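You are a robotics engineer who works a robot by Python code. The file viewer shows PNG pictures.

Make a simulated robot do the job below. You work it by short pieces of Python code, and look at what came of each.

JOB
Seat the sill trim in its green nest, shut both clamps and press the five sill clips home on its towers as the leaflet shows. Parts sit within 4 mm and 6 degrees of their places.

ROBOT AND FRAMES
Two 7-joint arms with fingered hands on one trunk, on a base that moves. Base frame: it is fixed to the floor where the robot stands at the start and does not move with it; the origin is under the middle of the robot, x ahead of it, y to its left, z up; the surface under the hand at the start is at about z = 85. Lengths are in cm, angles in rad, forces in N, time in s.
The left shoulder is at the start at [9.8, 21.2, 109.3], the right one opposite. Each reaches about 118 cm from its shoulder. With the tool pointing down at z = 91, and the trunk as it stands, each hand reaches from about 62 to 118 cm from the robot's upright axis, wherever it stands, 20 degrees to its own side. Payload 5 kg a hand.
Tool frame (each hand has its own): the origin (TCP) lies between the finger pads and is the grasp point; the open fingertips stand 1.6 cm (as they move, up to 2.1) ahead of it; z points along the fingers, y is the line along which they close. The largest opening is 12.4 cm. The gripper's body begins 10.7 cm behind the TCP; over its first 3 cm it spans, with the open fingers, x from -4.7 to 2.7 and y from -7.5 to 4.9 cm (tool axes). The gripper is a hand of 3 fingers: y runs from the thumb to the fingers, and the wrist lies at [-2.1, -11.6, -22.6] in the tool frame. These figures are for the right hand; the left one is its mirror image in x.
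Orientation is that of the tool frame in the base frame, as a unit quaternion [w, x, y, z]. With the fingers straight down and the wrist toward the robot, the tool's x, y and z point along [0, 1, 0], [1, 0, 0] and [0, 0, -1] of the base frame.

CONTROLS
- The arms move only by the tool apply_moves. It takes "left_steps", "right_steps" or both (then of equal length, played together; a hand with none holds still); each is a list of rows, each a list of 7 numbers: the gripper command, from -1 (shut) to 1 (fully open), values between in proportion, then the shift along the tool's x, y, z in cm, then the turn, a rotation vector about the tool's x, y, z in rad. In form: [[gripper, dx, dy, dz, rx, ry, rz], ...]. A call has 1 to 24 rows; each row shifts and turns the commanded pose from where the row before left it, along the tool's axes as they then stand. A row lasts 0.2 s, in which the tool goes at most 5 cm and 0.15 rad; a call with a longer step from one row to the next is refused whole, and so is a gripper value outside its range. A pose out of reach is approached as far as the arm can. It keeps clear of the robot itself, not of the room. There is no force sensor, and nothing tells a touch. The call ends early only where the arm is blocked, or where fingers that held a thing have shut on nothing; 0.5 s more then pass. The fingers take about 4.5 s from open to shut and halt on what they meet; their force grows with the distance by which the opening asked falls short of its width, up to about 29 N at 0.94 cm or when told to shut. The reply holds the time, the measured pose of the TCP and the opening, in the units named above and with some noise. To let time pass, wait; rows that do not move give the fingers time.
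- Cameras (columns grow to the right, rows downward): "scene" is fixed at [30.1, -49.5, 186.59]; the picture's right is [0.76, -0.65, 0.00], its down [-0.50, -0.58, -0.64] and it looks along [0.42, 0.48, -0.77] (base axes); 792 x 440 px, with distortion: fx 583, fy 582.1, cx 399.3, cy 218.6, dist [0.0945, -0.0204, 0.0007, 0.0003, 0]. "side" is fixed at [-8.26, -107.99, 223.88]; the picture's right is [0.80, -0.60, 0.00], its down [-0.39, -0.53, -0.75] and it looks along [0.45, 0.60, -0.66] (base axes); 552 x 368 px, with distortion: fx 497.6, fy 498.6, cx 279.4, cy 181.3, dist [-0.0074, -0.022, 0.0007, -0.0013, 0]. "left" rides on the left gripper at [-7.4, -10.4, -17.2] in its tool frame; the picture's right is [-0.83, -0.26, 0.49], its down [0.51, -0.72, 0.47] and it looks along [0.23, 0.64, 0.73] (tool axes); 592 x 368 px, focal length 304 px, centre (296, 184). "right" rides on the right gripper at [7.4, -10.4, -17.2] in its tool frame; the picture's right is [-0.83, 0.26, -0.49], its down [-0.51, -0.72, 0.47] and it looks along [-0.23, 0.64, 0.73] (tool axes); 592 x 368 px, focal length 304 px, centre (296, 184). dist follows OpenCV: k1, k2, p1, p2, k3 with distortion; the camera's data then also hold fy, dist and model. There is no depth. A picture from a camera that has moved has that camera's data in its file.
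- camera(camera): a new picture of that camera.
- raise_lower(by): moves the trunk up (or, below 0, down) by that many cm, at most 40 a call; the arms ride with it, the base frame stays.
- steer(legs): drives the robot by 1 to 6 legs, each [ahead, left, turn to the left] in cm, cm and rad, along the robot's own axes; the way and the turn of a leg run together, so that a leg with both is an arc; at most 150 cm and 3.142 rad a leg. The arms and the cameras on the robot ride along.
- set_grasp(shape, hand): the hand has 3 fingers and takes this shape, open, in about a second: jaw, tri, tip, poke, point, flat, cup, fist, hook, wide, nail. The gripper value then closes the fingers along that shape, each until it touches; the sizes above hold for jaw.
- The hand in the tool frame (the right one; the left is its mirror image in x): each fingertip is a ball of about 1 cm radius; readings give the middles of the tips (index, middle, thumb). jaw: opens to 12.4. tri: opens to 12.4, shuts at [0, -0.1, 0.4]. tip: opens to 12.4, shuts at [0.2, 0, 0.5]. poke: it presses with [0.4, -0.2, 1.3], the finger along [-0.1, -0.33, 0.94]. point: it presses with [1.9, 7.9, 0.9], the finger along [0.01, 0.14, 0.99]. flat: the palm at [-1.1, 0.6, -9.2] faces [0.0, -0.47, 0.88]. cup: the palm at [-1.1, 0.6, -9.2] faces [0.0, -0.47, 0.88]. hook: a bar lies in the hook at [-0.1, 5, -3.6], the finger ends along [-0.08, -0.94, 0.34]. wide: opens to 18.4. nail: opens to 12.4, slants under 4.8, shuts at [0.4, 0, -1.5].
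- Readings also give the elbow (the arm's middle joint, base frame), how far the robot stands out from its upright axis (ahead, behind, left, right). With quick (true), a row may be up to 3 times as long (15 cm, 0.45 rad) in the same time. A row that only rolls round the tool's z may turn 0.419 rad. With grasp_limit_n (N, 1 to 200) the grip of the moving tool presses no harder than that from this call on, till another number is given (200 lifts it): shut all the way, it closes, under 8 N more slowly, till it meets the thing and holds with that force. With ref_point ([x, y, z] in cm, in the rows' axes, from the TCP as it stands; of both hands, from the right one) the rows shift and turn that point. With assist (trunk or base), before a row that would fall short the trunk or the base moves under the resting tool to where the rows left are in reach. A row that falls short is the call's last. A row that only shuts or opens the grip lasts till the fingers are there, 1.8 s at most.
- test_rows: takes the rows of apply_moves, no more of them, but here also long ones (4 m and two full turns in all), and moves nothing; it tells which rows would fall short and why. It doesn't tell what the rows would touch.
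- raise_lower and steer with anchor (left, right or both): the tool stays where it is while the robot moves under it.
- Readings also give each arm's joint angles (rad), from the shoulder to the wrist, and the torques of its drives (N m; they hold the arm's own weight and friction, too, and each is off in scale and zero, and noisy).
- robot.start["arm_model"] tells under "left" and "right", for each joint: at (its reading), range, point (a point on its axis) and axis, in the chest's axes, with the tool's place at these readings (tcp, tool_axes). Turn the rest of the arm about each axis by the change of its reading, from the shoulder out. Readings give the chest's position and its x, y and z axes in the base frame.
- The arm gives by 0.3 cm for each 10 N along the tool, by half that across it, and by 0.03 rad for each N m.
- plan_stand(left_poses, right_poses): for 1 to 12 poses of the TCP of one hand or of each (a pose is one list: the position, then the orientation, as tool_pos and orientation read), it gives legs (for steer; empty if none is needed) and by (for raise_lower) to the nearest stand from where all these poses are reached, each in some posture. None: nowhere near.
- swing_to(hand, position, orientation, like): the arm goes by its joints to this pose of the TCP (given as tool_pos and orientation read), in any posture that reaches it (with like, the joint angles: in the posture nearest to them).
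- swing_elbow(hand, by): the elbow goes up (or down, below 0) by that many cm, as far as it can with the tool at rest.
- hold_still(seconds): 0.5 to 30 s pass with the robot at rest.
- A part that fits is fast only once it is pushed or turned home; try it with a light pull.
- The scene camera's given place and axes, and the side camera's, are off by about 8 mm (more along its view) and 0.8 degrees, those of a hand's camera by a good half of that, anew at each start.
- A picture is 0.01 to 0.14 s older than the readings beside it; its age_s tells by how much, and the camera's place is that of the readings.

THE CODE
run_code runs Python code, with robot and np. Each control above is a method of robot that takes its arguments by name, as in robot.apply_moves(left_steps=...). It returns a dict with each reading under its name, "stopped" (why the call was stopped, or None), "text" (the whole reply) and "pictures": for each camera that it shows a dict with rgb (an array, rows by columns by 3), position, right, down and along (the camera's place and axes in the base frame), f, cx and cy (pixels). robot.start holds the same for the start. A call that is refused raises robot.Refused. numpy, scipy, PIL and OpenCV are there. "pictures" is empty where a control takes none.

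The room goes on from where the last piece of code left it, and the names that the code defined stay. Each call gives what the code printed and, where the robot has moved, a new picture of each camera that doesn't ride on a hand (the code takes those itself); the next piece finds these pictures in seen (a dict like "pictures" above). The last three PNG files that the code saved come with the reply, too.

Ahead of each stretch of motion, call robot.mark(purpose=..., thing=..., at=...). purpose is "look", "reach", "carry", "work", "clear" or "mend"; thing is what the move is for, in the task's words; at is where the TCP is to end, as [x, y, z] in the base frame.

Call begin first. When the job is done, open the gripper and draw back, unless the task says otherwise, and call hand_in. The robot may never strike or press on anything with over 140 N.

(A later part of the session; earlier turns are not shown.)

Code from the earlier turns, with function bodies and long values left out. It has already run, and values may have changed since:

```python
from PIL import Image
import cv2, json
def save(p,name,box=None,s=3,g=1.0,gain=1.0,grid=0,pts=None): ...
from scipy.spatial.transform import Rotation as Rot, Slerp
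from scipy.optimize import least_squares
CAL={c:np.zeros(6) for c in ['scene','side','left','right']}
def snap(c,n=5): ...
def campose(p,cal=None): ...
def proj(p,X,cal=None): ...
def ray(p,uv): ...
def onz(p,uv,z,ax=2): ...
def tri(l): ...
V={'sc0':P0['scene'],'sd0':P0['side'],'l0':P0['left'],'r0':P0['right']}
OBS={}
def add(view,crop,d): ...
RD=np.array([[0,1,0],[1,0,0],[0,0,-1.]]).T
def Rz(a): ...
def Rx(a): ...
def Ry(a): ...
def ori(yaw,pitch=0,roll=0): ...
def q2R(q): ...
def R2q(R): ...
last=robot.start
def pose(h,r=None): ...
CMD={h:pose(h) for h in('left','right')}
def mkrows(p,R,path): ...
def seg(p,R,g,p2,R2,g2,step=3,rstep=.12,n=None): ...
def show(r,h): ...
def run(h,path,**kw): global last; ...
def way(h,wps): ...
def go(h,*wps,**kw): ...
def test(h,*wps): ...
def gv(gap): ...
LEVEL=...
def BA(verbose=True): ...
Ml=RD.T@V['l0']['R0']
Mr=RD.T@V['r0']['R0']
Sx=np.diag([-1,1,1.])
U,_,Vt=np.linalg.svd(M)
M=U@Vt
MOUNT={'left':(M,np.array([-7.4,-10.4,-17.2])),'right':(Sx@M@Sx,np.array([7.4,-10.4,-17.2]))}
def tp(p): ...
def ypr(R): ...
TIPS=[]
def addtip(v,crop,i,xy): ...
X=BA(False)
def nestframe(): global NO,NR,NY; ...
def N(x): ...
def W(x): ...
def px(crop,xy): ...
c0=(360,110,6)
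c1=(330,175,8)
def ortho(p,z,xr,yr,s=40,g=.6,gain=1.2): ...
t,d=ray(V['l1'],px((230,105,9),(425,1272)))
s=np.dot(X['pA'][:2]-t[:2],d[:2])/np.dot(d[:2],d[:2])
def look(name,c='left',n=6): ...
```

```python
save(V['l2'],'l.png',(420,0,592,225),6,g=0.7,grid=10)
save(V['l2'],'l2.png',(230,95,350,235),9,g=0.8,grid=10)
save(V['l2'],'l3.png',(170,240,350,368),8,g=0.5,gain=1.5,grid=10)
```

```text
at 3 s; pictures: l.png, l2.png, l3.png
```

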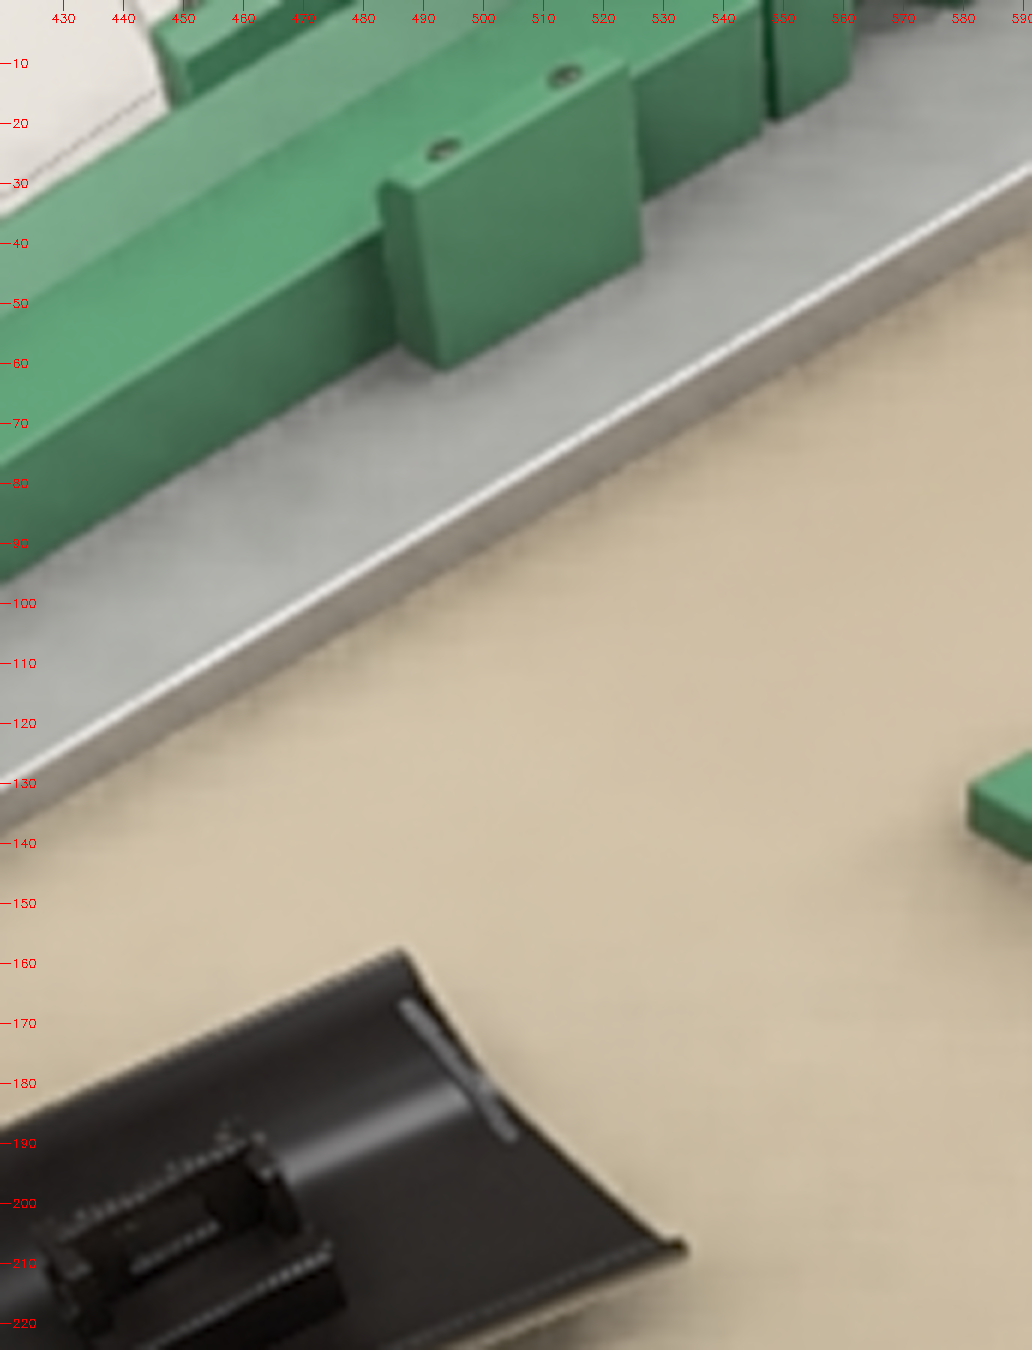

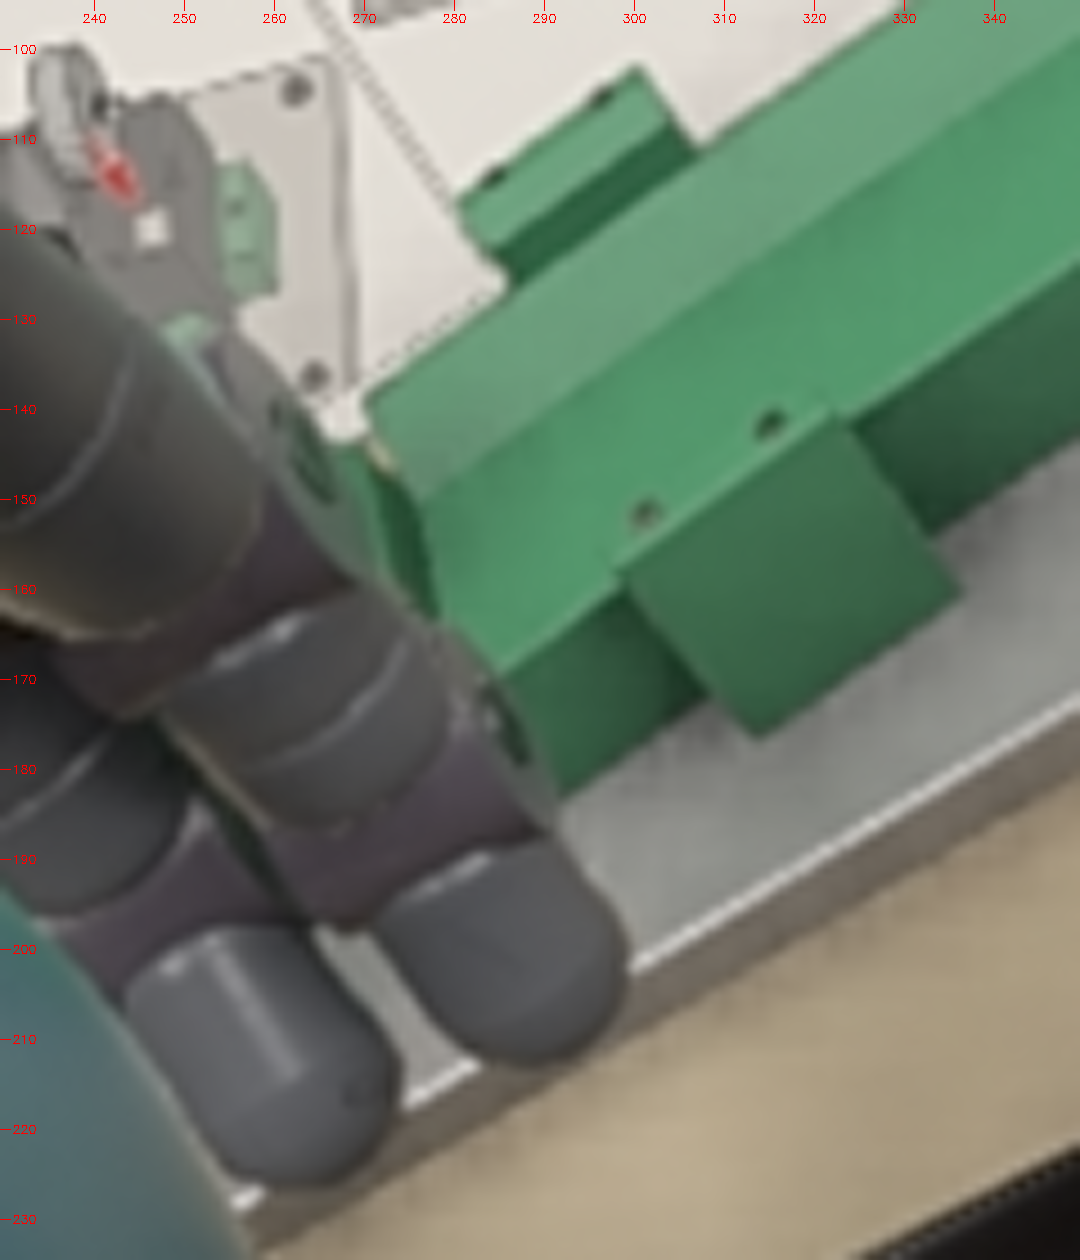

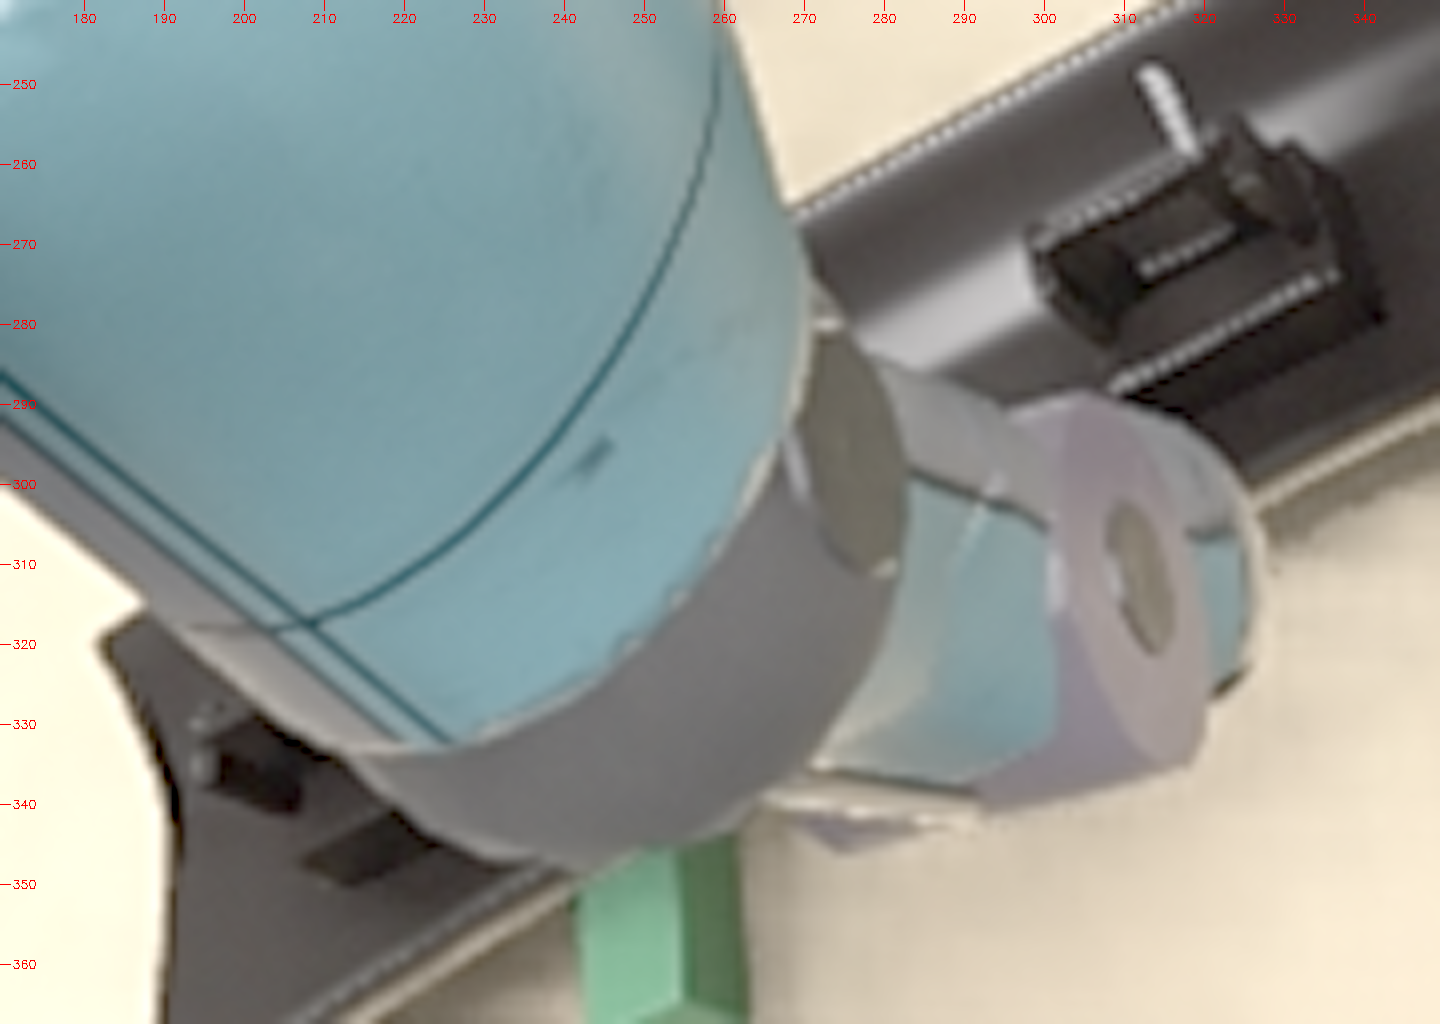

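```python
add('l2',(420,0,6),dict(g2a=(443,150),g2c=(565,76),g2b=(643,260),g2d=(446,373),tRF=(402,946),tRN=(690,1249)))
add('l2',(230,95,9),dict(g1a=(645,513),g1c=(771,423),g4a=(494,178),g4c=(602,96),g1b=(963,592),g1d=(760,742),nLF=(363,404)))
add('l2',(170,240,8),dict(tLF=(95,644),t3nr=(1335,273),rib3=(1152,72)))
add('l1',c1,dict(t3nr=(398,797),rib3=(213,637)));add('l0',c0,dict(t3nr=(797,572),rib3=(637,510)))
add('l2',(230,95,9),dict(lf1=(296,90),lf2=(315,376),lf3=(151,229)));add('l1',(230,105,9),dict(lf1=(456,76),lf2=(477,329),lf3=(326,203)));add('l0',(325,0,6),dict(lf1=(167,600),lf2=(178,752),lf3=(91,681)))
TIPS=[]
addtip('l1',(230,105,9),0,(505,776));addtip('l1',(230,105,9),1,(273,898));addtip('l2',(230,95,9),0,(533,970));addtip('l2',(230,95,9),1,(303,1088))
for k in('g3i','g3j','g4i','g4j'): del OBS[k]
X=BA(); nestframe()
for v,Xt,uv in TIPS: print(proj(V[v],Xt),uv)
for k in X: print(k,N(X[k]))
```

```text
scene [ 0.07  0.14 -0.64] [-0.08 -0.11  0.28] sd [0.4  0.42 0.41] [0.19 0.18 0.15]
side [ 0.29  0.13 -1.48] [-0.36 -0.04  0.35] sd [0.54 0.53 0.73] [0.15 0.16 0.2 ]
left [-0.   -0.21 -0.87] [-0.05  0.16  0.3 ] sd [0.07 0.08 0.15] [0.13 0.07 0.09]
right [ 0.49  0.62 -1.49] [-0.28  0.34 -0.3 ] sd [0.29 0.24 0.29] [0.26 0.27 0.27]
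A [65.98 44.71 87.35] [0.11 0.09 0.12] {'sc0': 0.2, 'sd0': 0.1, 'l0': 0.2, 'l1': 0.3}
C [73.04  2.09 87.35] [0.11 0.13 0.12] {'sc0': 0.1, 'sd0': 0.2, 'r0': 0.0}
D [82.05  3.53 87.35] [0.13 0.14 0.13] {'sc0': 0.1, 'r0': 0.0}
tLF [57.12 48.64 88.97] [0.12 0.09 0.1 ] {'sc0': 0.3, 'sd0': 0.3, 'l0': 0.2, 'l2': 0.2}
tLN [52.11 47.78 87.94] [0.12 0.1  0.14] {'sc0': 0.2, 'sd0': 0.3, 'l0': 0.6, 'l1': 0.9}
tRF [61.24 21.04 88.93] [0.08 0.1  0.11] {'sc0': 0.6, 'sd0': 0.2, 'l0': 0.2, 'l1': 0.3, 'l2': 0.2}
tRN [57.3  20.3  87.66] [0.09 0.1  0.12] {'sc0': 0.1, 'sd0': 0.4, 'l1': 0.3, 'l2': 0.1}
hL [70.76 44.24 97.55] [0.12 0.08 0.12] {'sc0': 0.2, 'sd0': 0.4, 'l0': 0.1}
hR [77.49  4.01 97.55] [0.11 0.14 0.13] {'sc0': 0.4, 'sd0': 0.6, 'r0': 0.2}
pA [64.96 45.3  87.19] [0.11 0.08 0.09] {'sc0': 0.1, 'sd0': 0.5, 'l0': 0.4, 'l1': 0.2}
pC [72.3   1.   87.18] [0.12 0.13 0.09] {'sc0': 0.7, 'sd0': 0.7, 'r0': 0.3}
pD [82.93  2.79 87.19] [0.13 0.13 0.09] {'sc0': 0.6, 'r0': 0.2}
padL [71.54 38.91 95.67] [0.11 0.07 0.11] {'sc0': 0.4, 'sd0': 0.3, 'l0': 0.3, 'l1': 0.1}
lfL [79.24 46.9  86.58] [0.14 0.09 0.15] {'sc0': 0.3, 'sd0': 0.2, 'l0': 0.3}
lfR [87.07  5.48 86.58] [0.15 0.14 0.15] {'sc0': 0.3, 'r0': 0.1}
bLn [69.59 40.48 87.21] [0.11 0.08 0.09] {'sc0': 1.1, 'l0': 1.0, 'l1': 0.3}
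bRn [75.58  3.87 87.2 ] [0.11 0.13 0.09] {'sc0': 0.6, 'sd0': 0.5, 'r0': 0.3}
g1b [69.87 32.02 87.2 ] [0.09 0.08 0.09] {'sc0': 1.0, 'l0': 0.1, 'l1': 0.1, 'l2': 0.4}
g2b [73.16 12.5  87.2 ] [0.08 0.1  0.09] {'sc0': 0.5, 'l0': 1.5, 'l1': 0.5, 'l2': 0.4}
e1 [70.37 38.69 90.55] [0.1  0.08 0.11] {'sc0': 0.9, 'l0': 0.1, 'l1': 0.2}
e2 [73.28 39.16 90.56] [0.12 0.08 0.11] {'l0': 0.3, 'l1': 0.3}
g1a [69.54 34.33 90.45] [0.09 0.08 0.09] {'sc0': 0.2, 'l0': 0.2, 'l1': 0.2, 'l2': 0.5}
g1c [70.01 32.69 90.44] [0.09 0.08 0.09] {'sc0': 0.1, 'l0': 0.1, 'l1': 0.4, 'l2': 0.2}
g2a [73.26 14.82 90.44] [0.08 0.1  0.09] {'l0': 0.1, 'l1': 0.5, 'l2': 0.3}
g2c [73.43 13.15 90.44] [0.08 0.1  0.09] {'l0': 0.1, 'l1': 0.5, 'l2': 0.3}
g3a [79.43 15.74 91.4 ] [0.1  0.09 0.1 ] {'l0': 0.3, 'l1': 0.2}
g3c [79.55 14.04 91.4 ] [0.1 0.1 0.1] {'l0': 0.3, 'l1': 0.3}
g4a [76.3  35.62 91.39] [0.11 0.07 0.09] {'l0': 0.2, 'l1': 0.4, 'l2': 0.4}
g4c [76.71 33.97 91.39] [0.11 0.07 0.09] {'l0': 0.3, 'l1': 0.6, 'l2': 0.5}
e3 [75.51  9.44 90.56] [0.11 0.11 0.11] {'l1': 0.4, 'l0': 0.5}
g2d [72.88 15.39 87.18] [0.08 0.09 0.09] {'l1': 0.3, 'l0': 0.2, 'l2': 0.5}
bRl [75.19  7.32 87.2 ] [0.09 0.11 0.09] {'l1': 0.2, 'l0': 0.3}
nRN [74.9  10.01 89.02] [0.13 0.13 0.15] {'l1': 0.2, 'l0': 0.3}
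g1d [69.08 34.8  87.18] [0.1  0.08 0.09] {'l1': 0.2, 'l0': 0.4, 'l2': 0.3}
nLF [75.09 38.5  90.15] [0.12 0.08 0.11] {'l1': 0.5, 'l0': 0.7, 'l2': 0.2}
nLN [69.75 37.62 89.01] [0.13 0.08 0.15] {'l1': 0.5, 'l0': 0.5}
t3nr [56.8  33.32 88.49] [0.1  0.09 0.11] {'l2': 0.6, 'l1': 0.4, 'l0': 0.7}
rib3 [59.38 34.88 88.7 ] [0.1  0.09 0.11] {'l2': 0.9, 'l1': 0.4, 'l0': 0.8}
lf1 [83.07 39.53 90.76] [0.15 0.08 0.11] {'l2': 0.4, 'l1': 0.5, 'l0': 0.1}
lf2 [80.9  41.44 87.55] [0.14 0.08 0.12] {'l2': 0.4, 'l1': 0.4, 'l0': 0.1}
lf3 [82.33 42.51 90.39] [0.14 0.08 0.11] {'l2': 0.2, 'l1': 0.5, 'l0': 0.2}
nest [74.02 24.12  0.  ] 9.402501611383242
[283.15 190.15] [285.61 190.72]
[261.48 204.82] [259.83 204.28]
[288.35 203.04] [288.72 202.28]
[265.1  214.78] [263.17 215.39]
A [-4.56 21.62 87.35]
C [ -4.56 -21.58  87.35]
D [  4.56 -21.62  87.35]
tLF [-12.67  26.95  88.97]
tLN [-17.75  26.92  87.94]
tRF [-13.11  -0.95  88.93]
tRN [-17.12  -1.04  87.66]
hL [ 0.07 20.38 97.55]
hR [  0.14 -20.41  97.55]
pA [-5.48 22.38 87.19]
pC [ -5.47 -22.53  87.18]
pD [  5.31 -22.5   87.19]
padL [-0.03 15.   95.67]
lfL [ 8.88 21.62 86.58]
lfR [  9.83 -20.52  86.58]
bLn [-1.69 16.86 87.21]
bRn [ -1.76 -20.23  87.2 ]
g1b [-2.8   8.47 87.2 ]
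g2b [ -2.75 -11.33  87.2 ]
e1 [-1.22 14.97 90.55]
e2 [ 1.73 14.96 90.56]
g1a [-2.75 10.8  90.45]
g1c [-2.55  9.11 90.44]
g2a [-2.27 -9.05 90.44]
g2c [ -2.37 -10.73  90.44]
g3a [ 3.97 -9.16 91.4 ]
g3c [  3.81 -10.85  91.4 ]
g4a [ 4.13 10.97 91.39]
g4c [ 4.27  9.28 91.39]
e3 [ -0.93 -14.73  90.56]
g2d [-2.55 -8.43 87.18]
bRl [ -1.58 -16.76  87.2 ]
nRN [ -1.43 -14.07  89.02]
g1d [-3.13 11.34 87.18]
nLF [ 3.41 14.01 90.15]
nLN [-2.   14.01 89.01]
t3nr [-15.48  11.88  88.49]
rib3 [-12.68  13.01  88.7 ]
lf1 [11.45 13.72 90.76]
lf2 [ 9.62 15.96 87.55]
lf3 [11.2  16.78 90.39]
at 3 s; pictures: none, as the robot has not moved
```

```python
look('sc2','scene',8);look('sd2','side',8)
p,R=tp(V['l2']); tips=np.array([[-.85,4.0,.5],[1.58,4.05,.5],[0,-4.1,.42]]); T=p+tips@R.T
print(proj(V['sc2'],T),proj(V['sd2'],T))
save(V['sc2'],'l.png',(190,160,290,240),15,g=0.6,grid=5,pts=proj(V['sc2'],T))
p,R=tp(V['l0']); tips=np.array([[-.9,7.1,.4],[1.6,7.2,.5],[0,-7.2,.2]]); T=p+tips@R.T
save(V['sc0'],'l2.png',(95,70,205,145),14,g=0.6,grid=5,pts=proj(V['sc0'],T))
p,R=tp(V['r0']); T=p+(tips*[-1,1,1])@R.T
save(V['sc0'],'l3.png',(505,165,575,225),14,g=0.6,grid=5,pts=proj(V['sc0'],T))
```

```text
[[257.89 194.59]
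 [250.55 189.18]
 [227.8  218.32]] [[209.14 167.15]
 [205.45 164.49]
 [193.11 177.89]]
at 3 s; pictures: l.png, l2.png, l3.png
```

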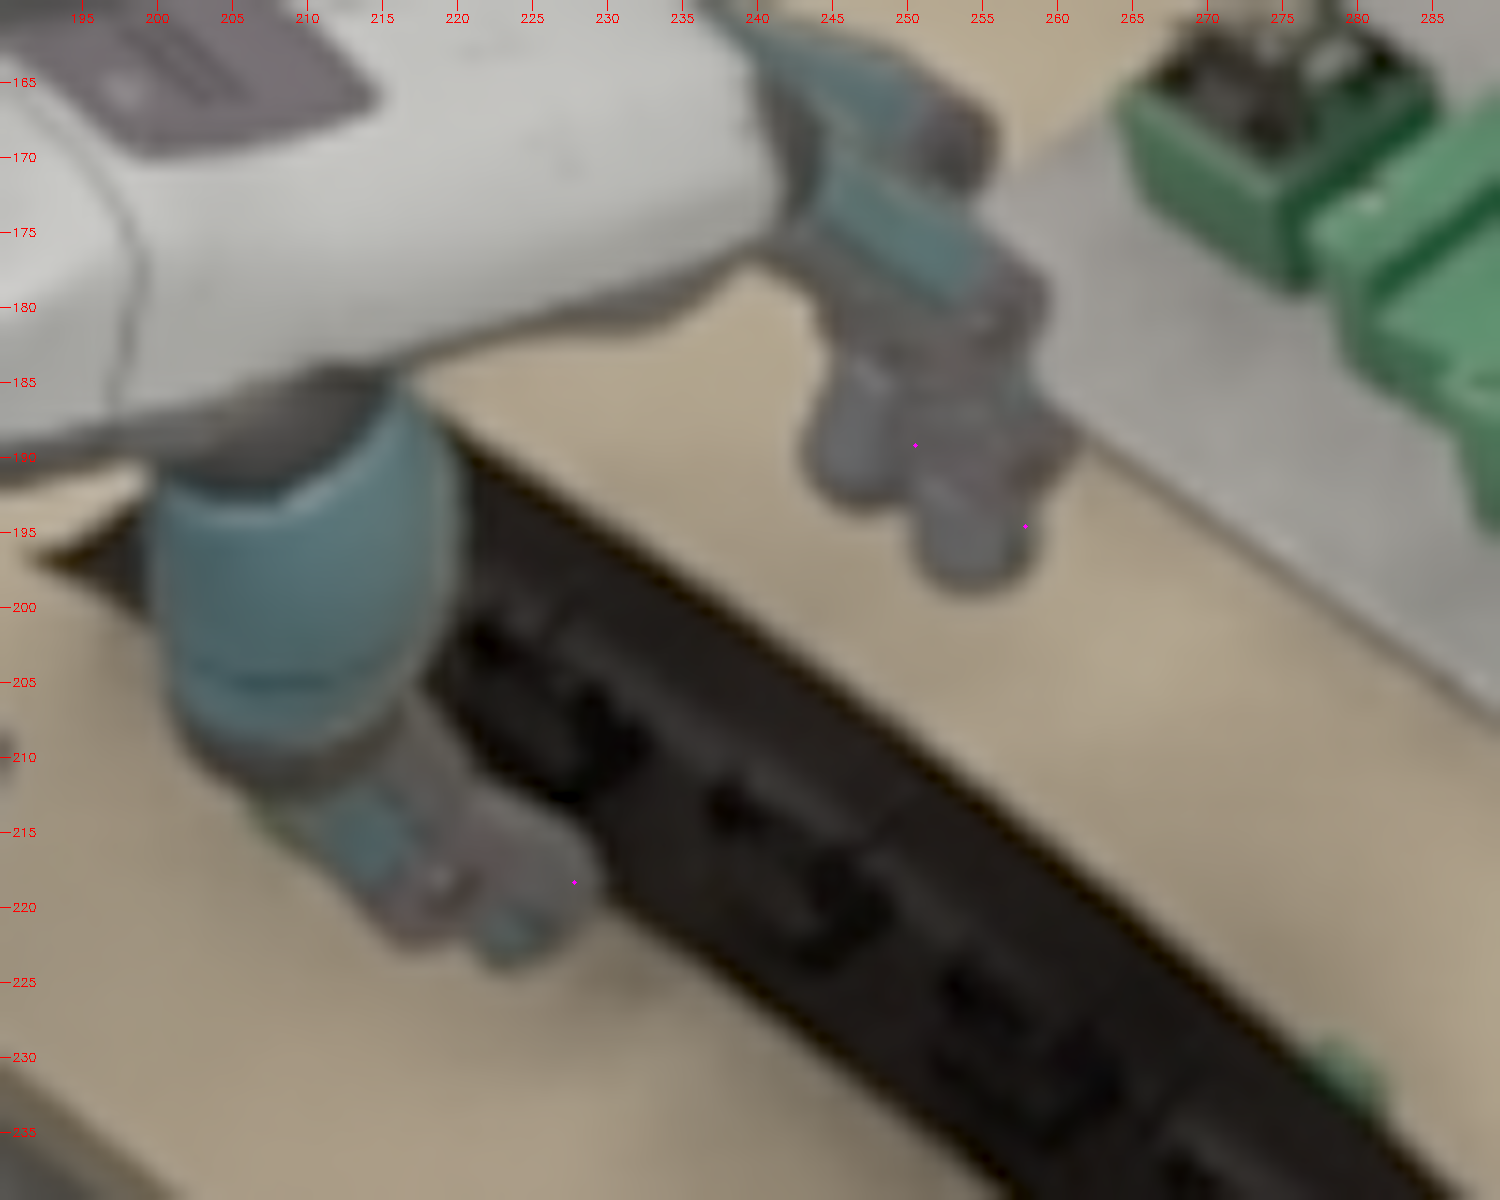

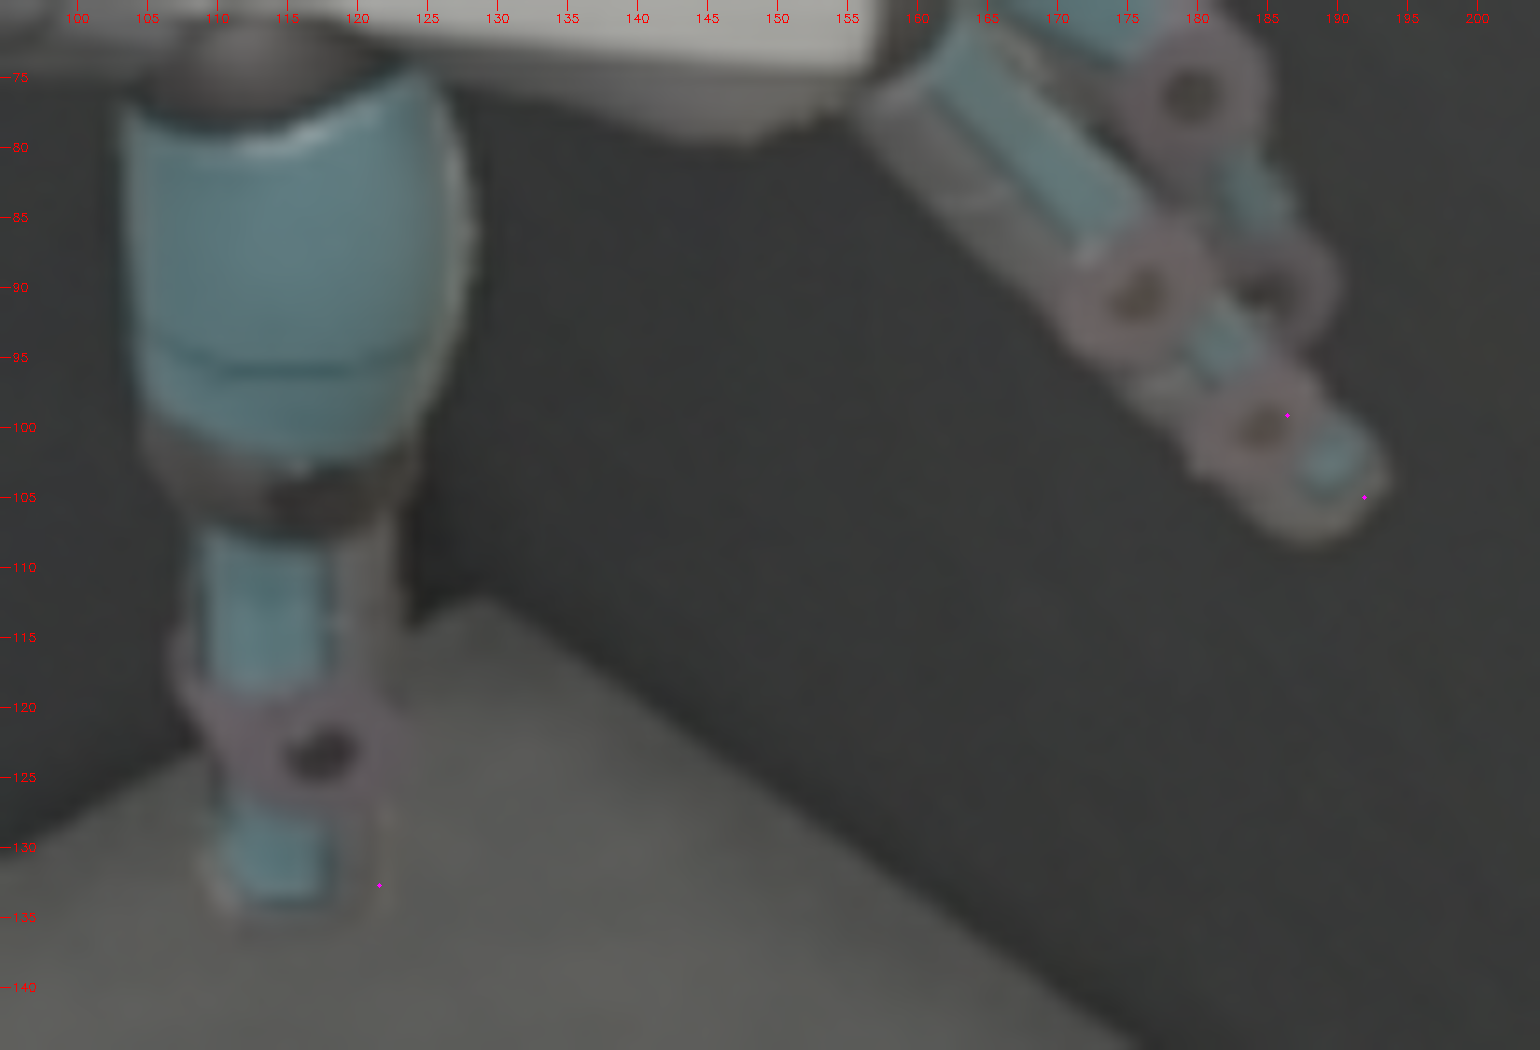

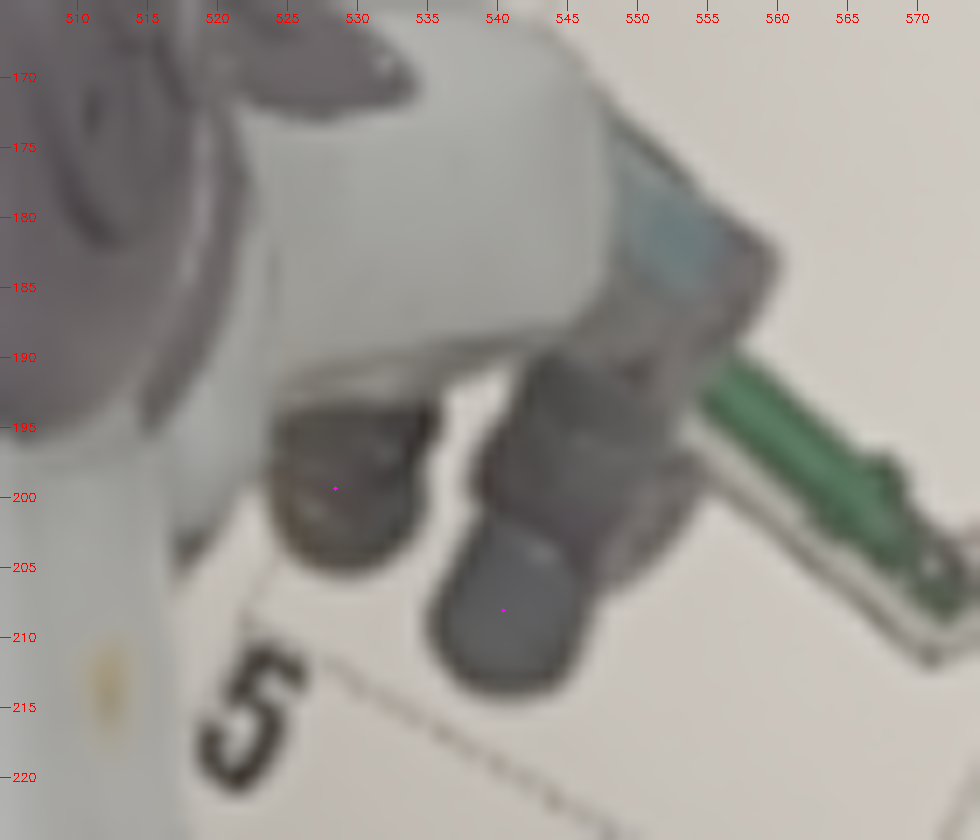

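```python
TIPS=[]  # (view, handview, tip in tool frame, uv, sigma)
def addtip(v,hv,crop,tip,xy,s): TIPS.append((v,hv,np.array(tip,float),px(crop,xy),s))
addtip('l1','l1',(230,105,9),[-.85,5.25,.45],(505,776),1.3);addtip('l1','l1',(230,105,9),[1.6,5.27,.5],(273,898),1.3)
addtip('l2','l2',(230,95,9),[-.85,4.0,.5],(533,970),1.3);addtip('l2','l2',(230,95,9),[1.6,4.05,.5],(303,1088),1.3)
addtip('sc2','l2',(190,160,15),[-.85,4.0,.5],(974,537),.4);addtip('sc2','l2',(190,160,15),[1.6,4.05,.5],(862,455),.4);addtip('sc2','l2',(190,160,15),[0,-4.1,.42],(533,880),.7)
addtip('sc0','r0',(505,165,14),[.9,7.1,.4],(349,501),.5);addtip('sc0','r0',(505,165,14),[-1.6,7.2,.5],(505,626),.5)
addtip('sc0','l0',(95,70,14),[-.9,7.1,.4],(1312,484),.7);addtip('sc0','l0',(95,70,14),[0,-7.2,.2],(315,865),1)
_campose=campose
def campose(p,cal=None,dv=None):
    cal=CAL[p['cam']] if cal is None else cal
    if 'R0' not in p:
        R=np.stack([p['right'],p['down'],p['along']],1); U,_,Vt=np.linalg.svd(R); p['R0']=U@Vt
    R=p['R0'];t=p['position']
    if isinstance(cal,tuple): cal,dv=cal
    dv=p.get('dv') if dv is None else dv
    if dv is not None:
        M,tm=MOUNT[p['cam']]; c=t-R@M.T@tm; D=Rot.from_rotvec(dv[3:]).as_matrix(); t=c+dv[:3]+D@(t-c); R=D@R
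    return R@Rot.from_rotvec(cal[3:]).as_matrix(), t+R@cal[:3]
def tpc(p,dv=None):
    a,R=tp(p); dv=p.get('dv',np.zeros(6)) if dv is None else dv
    return a+dv[:3],Rot.from_rotvec(dv[3:]).as_matrix()@R
SV=np.array([.07,.07,.07,.002,.002,.002])
def BA(verbose=True):
    names=[k for k in OBS if len(OBS[k])>1]; cams=list(CAL); hv=[v for v in V if V[v]['cam'] in MOUNT and (any(v in OBS[k] for k in names) or any(t[1]==v for t in TIPS))]
    X0=np.array([tri([(V[v],uv) for v,uv in OBS[k].items()]) for k in names]); o=24+6*len(hv)
    byv={v:[(i,OBS[k][v]) for i,k in enumerate(names) if v in OBS[k]] for v in V}
    lev=[[names.index(k) for k in l if k in names] for l in LEVEL]
    def f(x):
        cal={c:x[6*i:6*i+6] for i,c in enumerate(cams)};dv={v:x[24+6*i:30+6*i] for i,v in enumerate(hv)};X=x[o:].reshape(-1,3);r=[]
        for v,l in byv.items():
            if l: r.append(((proj(V[v],X[[i for i,_ in l]],(cal[V[v]['cam']],dv.get(v)))-np.array([u for _,u in l]))/0.3).ravel())
        for c in cams:
            k=1 if c in('scene','side') else .55
            r.append(cal[c]/(k*np.array([.6,.6,1,.009,.009,.009])))
        for v in hv: r.append(dv[v]/SV)
        for l in lev: r.append((X[l,2]-X[l,2].mean())/0.03)
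        for v,h,tip,uv,s in TIPS:
            a,R=tpc(V[h],dv[h]); r.append((proj(V[v],a+R@tip,(cal[V[v]['cam']],dv.get(v)))-uv)/s)
        return np.concatenate(r)
    s=least_squares(f,np.r_[np.concatenate([CAL[c] for c in cams]),np.concatenate([V[v].get('dv',np.zeros(6)) for v in hv]),X0.ravel()],loss='soft_l1',f_scale=2,x_scale='jac',max_nfev=25)
    cov=np.linalg.inv(s.jac.T@s.jac); sd=np.sqrt(np.diag(cov)); print('cost',s.cost)
    for i,c in enumerate(cams): CAL[c]=s.x[6*i:6*i+6]; print(c,CAL[c][:3],np.degrees(CAL[c][3:]),'sd',sd[6*i:6*i+3],np.degrees(sd[6*i+3:6*i+6]))
    for i,v in enumerate(hv): V[v]['dv']=d=s.x[24+6*i:30+6*i]; print(v,d[:3],np.degrees(d[3:]))
    X=dict(zip(names,s.x[o:].reshape(-1,3)))
    for i,k in enumerate(names):
        e={v:round(float(np.linalg.norm(proj(V[v],X[k])-uv)),1) for v,uv in OBS[k].items()}
        if verbose or max(e.values())>.9: print(k,X[k],sd[o+3*i:o+3+3*i],e)
    for v,h,tip,uv,s in TIPS:
        a,R=tpc(V[h]); print(v,h,proj(V[v],a+R@tip)-uv,end='; ')
    return X
X=BA(False); nestframe()
for k in X: print(k,N(X[k]),end='; ')
print(N(tpc(V['l2'])[0]))
```

```text
cost 84.83417453295064
scene [0.02 0.25 0.67] [0.08 0.05 0.09] sd [0.36 0.32 0.27] [0.17 0.18 0.11]
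side [ 0.29  0.06 -0.34] [-0.38  0.07  0.24] sd [0.53 0.52 0.56] [0.15 0.15 0.17]
left [ 0.   -0.08  0.51] [0.11 0.04 0.08] sd [0.08 0.09 0.14] [0.18 0.15 0.12]
right [ 0.13  0.19 -0.72] [-0.07  0.28 -0.26] sd [0.23 0.2  0.26] [0.22 0.24 0.25]
l0 [-0.02 -0.   -0.01] [0.07 0.07 0.07]
r0 [0.   0.   0.02] [-0.05 -0.01  0.01]
l1 [0.1  0.02 0.05] [ 0.01 -0.05 -0.15]
l2 [-0.08 -0.01 -0.06] [-0.07 -0.03  0.02]
bLn [70.42 40.91 86.41] [0.11 0.1  0.14] {'sc0': 1.0, 'l0': 0.8, 'l1': 0.2}
g2b [74.06 13.05 86.39] [0.11 0.11 0.14] {'sc0': 0.2, 'l0': 1.4, 'l1': 0.2, 'l2': 0.3}
l1 l1 [-1.36 -1.36]; l1 l1 [-0.25  0.49]; l2 l2 [-0.19 -0.59]; l2 l2 [-0.65  1.32]; sc2 l2 [0.32 0.03]; sc2 l2 [ 0.33 -0.02]; sc2 l2 [-0.86  1.08]; sc0 r0 [-0.54  0.15]; sc0 r0 [0.48 0.03]; sc0 l0 [0.18 0.08]; sc0 l0 [-0.23  0.57]; nest [74.87 24.59  0.  ] 9.446789153922621
A [-4.59 21.57 86.56]; C [ -4.59 -21.54  86.56]; D [  4.59 -21.57  86.56]; tLF [-12.73  26.87  88.12]; tLN [-17.75  26.8   87.13]; tRF [-13.08  -0.88  88.1 ]; tRN [-17.06  -0.99  86.76]; hL [-0.01 20.37 96.7 ]; hR [  0.14 -20.33  96.7 ]; pA [-5.5  22.32 86.38]; pC [ -5.5  -22.5   86.38]; pD [  5.35 -22.44  86.38]; padL [-0.08 15.   94.84]; lfL [ 8.86 21.62 85.74]; lfR [  9.93 -20.44  85.74]; bLn [-1.71 16.83 86.41]; bRn [ -1.78 -20.19  86.4 ]; g1b [-2.81  8.5  86.4 ]; g2b [ -2.69 -11.25  86.39]; e1 [-1.23 14.96 89.71]; e2 [ 1.73 14.96 89.71]; g1a [-2.8  10.83 89.64]; g1c [-2.59  9.15 89.64]; g2a [-2.25 -8.96 89.64]; g2c [ -2.34 -10.64  89.64]; g3a [ 4.   -9.1  90.58]; g3c [  3.85 -10.8   90.58]; g4a [ 4.09 11.02 90.58]; g4c [ 4.23  9.33 90.58]; e3 [ -0.86 -14.68  89.71]; g2d [-2.5  -8.36 86.38]; bRl [ -1.53 -16.69  86.38]; nRN [ -1.33 -14.07  88.12]; g1d [-3.15 11.37 86.38]; nLF [ 3.3  14.04 89.38]; nLN [-1.96 14.01 88.12]; t3nr [-15.48  11.89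  87.67]; rib3 [-12.69  13.01  87.89]; lf1 [11.34 13.76 90.  ]; lf2 [ 9.54 15.98 86.79]; lf3 [11.09 16.81 89.63]; [-14.74  13.32  91.56]
at 3 s; pictures: none, as the robot has not moved
```

```python
print(N(onz(V['l2'],px((170,240,8),(900,158)),88.1)),N(onz(V['l2'],px((170,240,8),(1280,483)),86.9)))
def aim(h,view,target):  # commanded position that brings the true TCP to target
    return CMD[h][0]+np.array(target)-tpc(V[view])[0]
gp=aim('left','l2',W([-14.40,13.25,87.85]))
r=go('left',dict(p=gp,step=1.3))
look('l3')
r=go('left',dict(g=-1),grasp_limit_n=12)
look('l4')
save(V['l3'],'l.png',s=2.5,g=0.65,grid=20)
save(V['l4'],'l2.png',s=2.5,g=0.65,grid=20,pts=[proj(V['l4'],X[k]) for k in X])
```

```text
[-12.25  15.84  88.1 ] [-16.62  13.24  86.9 ]
t 5.1 stopped None left [58.63 35.38 87.84] err [0.22 0.1  0.05] rot err [-0.11 -0.02  0.15] gap 6.31 
 tips [[-0.78, 4.09, 0.5], [1.48, 4.09, 0.49], [-0.05, -4.17, 0.39]] 
 q [0.23, 1.656, 0.323, 2.498, 0.761, -1.171, 1.337] tau [14.62, 30.52, 15.8, 0.36, -1.25, 0.65, 0.07] elbow [14.92, 68.56, 112.93] chest [8.1, 0.04, 110.47]
l3 tcp [58.54 35.35 87.74] N [-14.35  13.3   87.74] ypr [  9.52 -10.12   0.  ] | err [ 0.13  0.08 -0.06] [ 0.07 -0.12  0.  ]
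t 6.8 stopped None left [58.62 35.36 87.88] err [0.21 0.08 0.09] rot err [-0.11 -0.02  0.15] gap 4.4 
 tips [[-0.91, 3.0, 0.52], [1.6, 3.08, 0.48], [0.03, -3.2, 0.3]] 
 q [0.23, 1.658, 0.323, 2.498, 0.763, -1.171, 1.337] tau [14.93, 30.33, 15.69, 0.33, -0.87, 0.63, 0.05] elbow [14.92, 68.56, 112.93] chest [8.1, 0.02, 110.47]
l4 tcp [58.53 35.33 87.77] N [-14.36  13.28  87.77] ypr [  9.51 -10.08   0.05] | err [ 0.12  0.06 -0.02] [ 0.06 -0.08  0.05]
at 7 s; pictures: scene, side, l.png, l2.png
```

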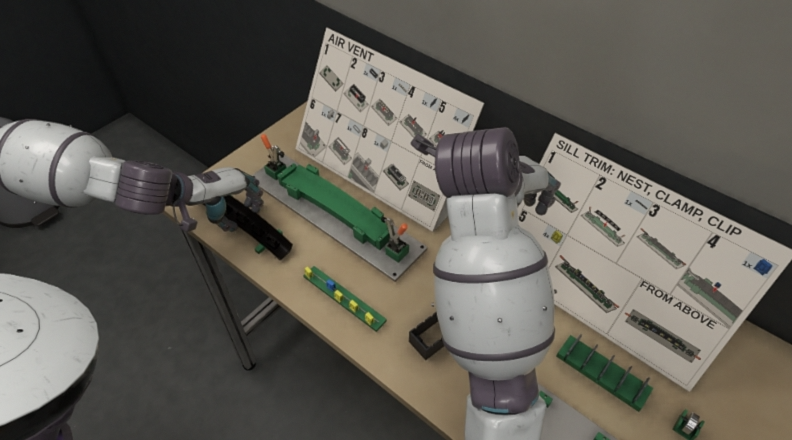

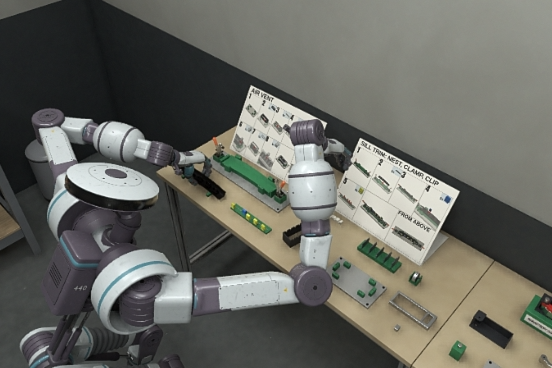

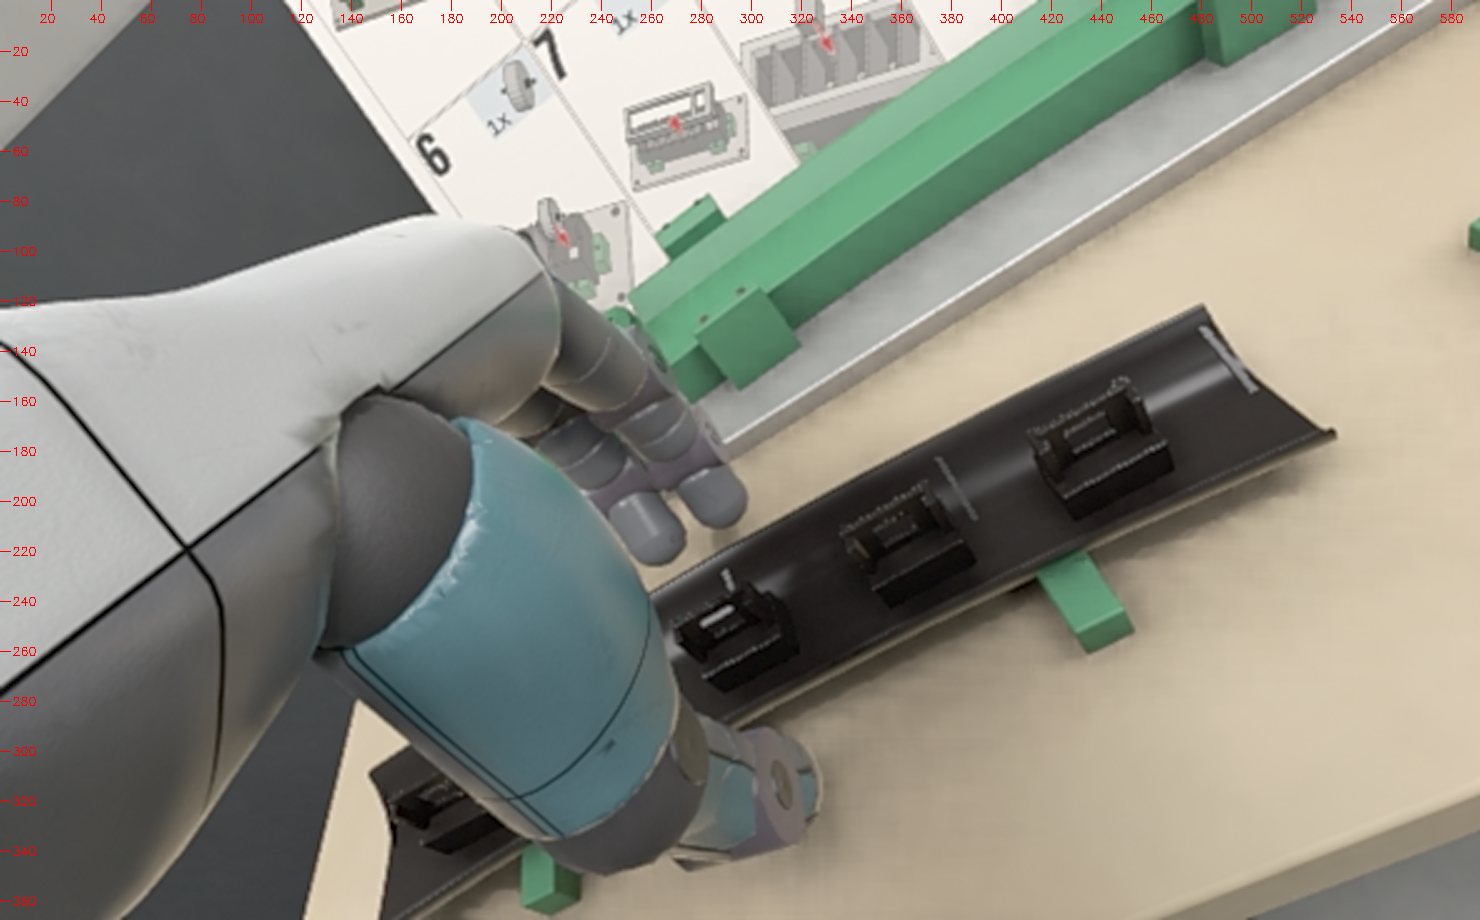

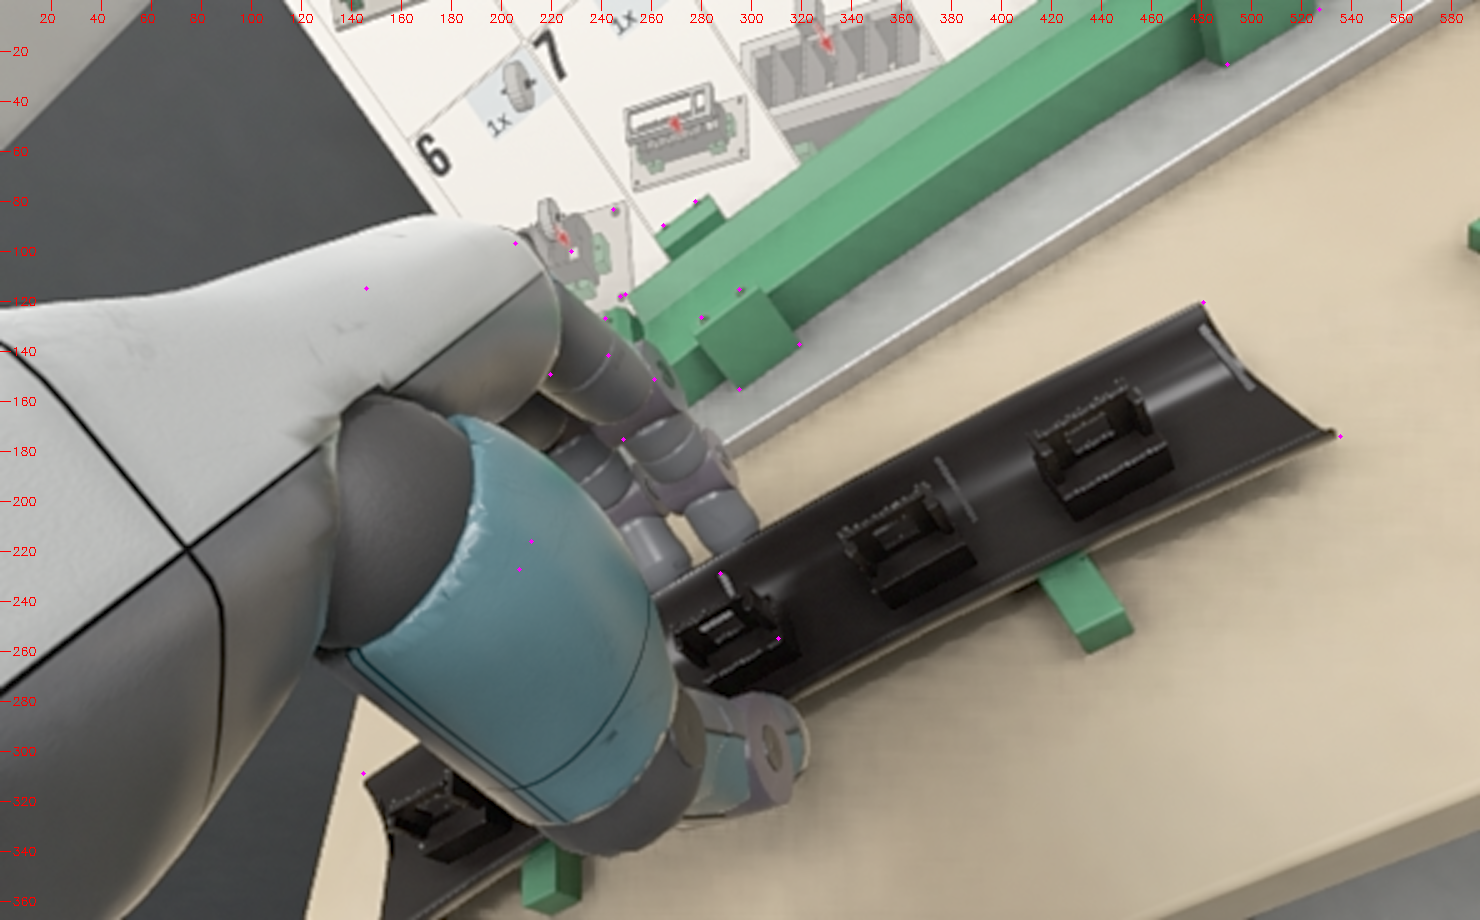

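```python
robot.mark(purpose='carry',thing='sill trim',at=W([1.4,.4,89.4]).tolist())
r=go('left',dict(p=gp+[0,0,1.5],step=.8),dict(p=gp+NR@[1.2,-1.0,4.6],step=1.6))
look('l5');look('sc5','scene');look('sd5','side')
save(V['l5'],'l.png',s=2.5,g=0.65,grid=20,pts=[proj(V['l5'],X[k]) for k in X if k[0] not in 'tr'])
save(V['sc5'],'l2.png',(180,150,310,270),10,g=0.65,grid=10)
```

```text
t 8.3 stopped None left [59.93 34.4  92.26] err [ 0.17 -0.09 -0.13] rot err [-0.11 -0.02  0.15] gap 2.79 
 tips [[-0.93, 2.0, 0.36], [1.61, 2.24, 0.38], [-0.02, -2.14, 0.19]] 
 q [0.25, 1.751, 0.408, 2.471, 0.895, -1.169, 1.344] tau [17.33, 29.79, 16.28, -1.82, -1.25, 0.6, -0.01] elbow [16.32, 67.97, 117.1] chest [8.15, -0.0, 110.33]
l5 tcp [59.93 34.46 92.3 ] N [-13.12  12.19  92.3 ] ypr [  9.42 -10.04   0.04] | err [ 0.17 -0.03 -0.09] [-0.04 -0.04  0.04]
at 8 s; pictures: scene, side, l.png, l2.png
```

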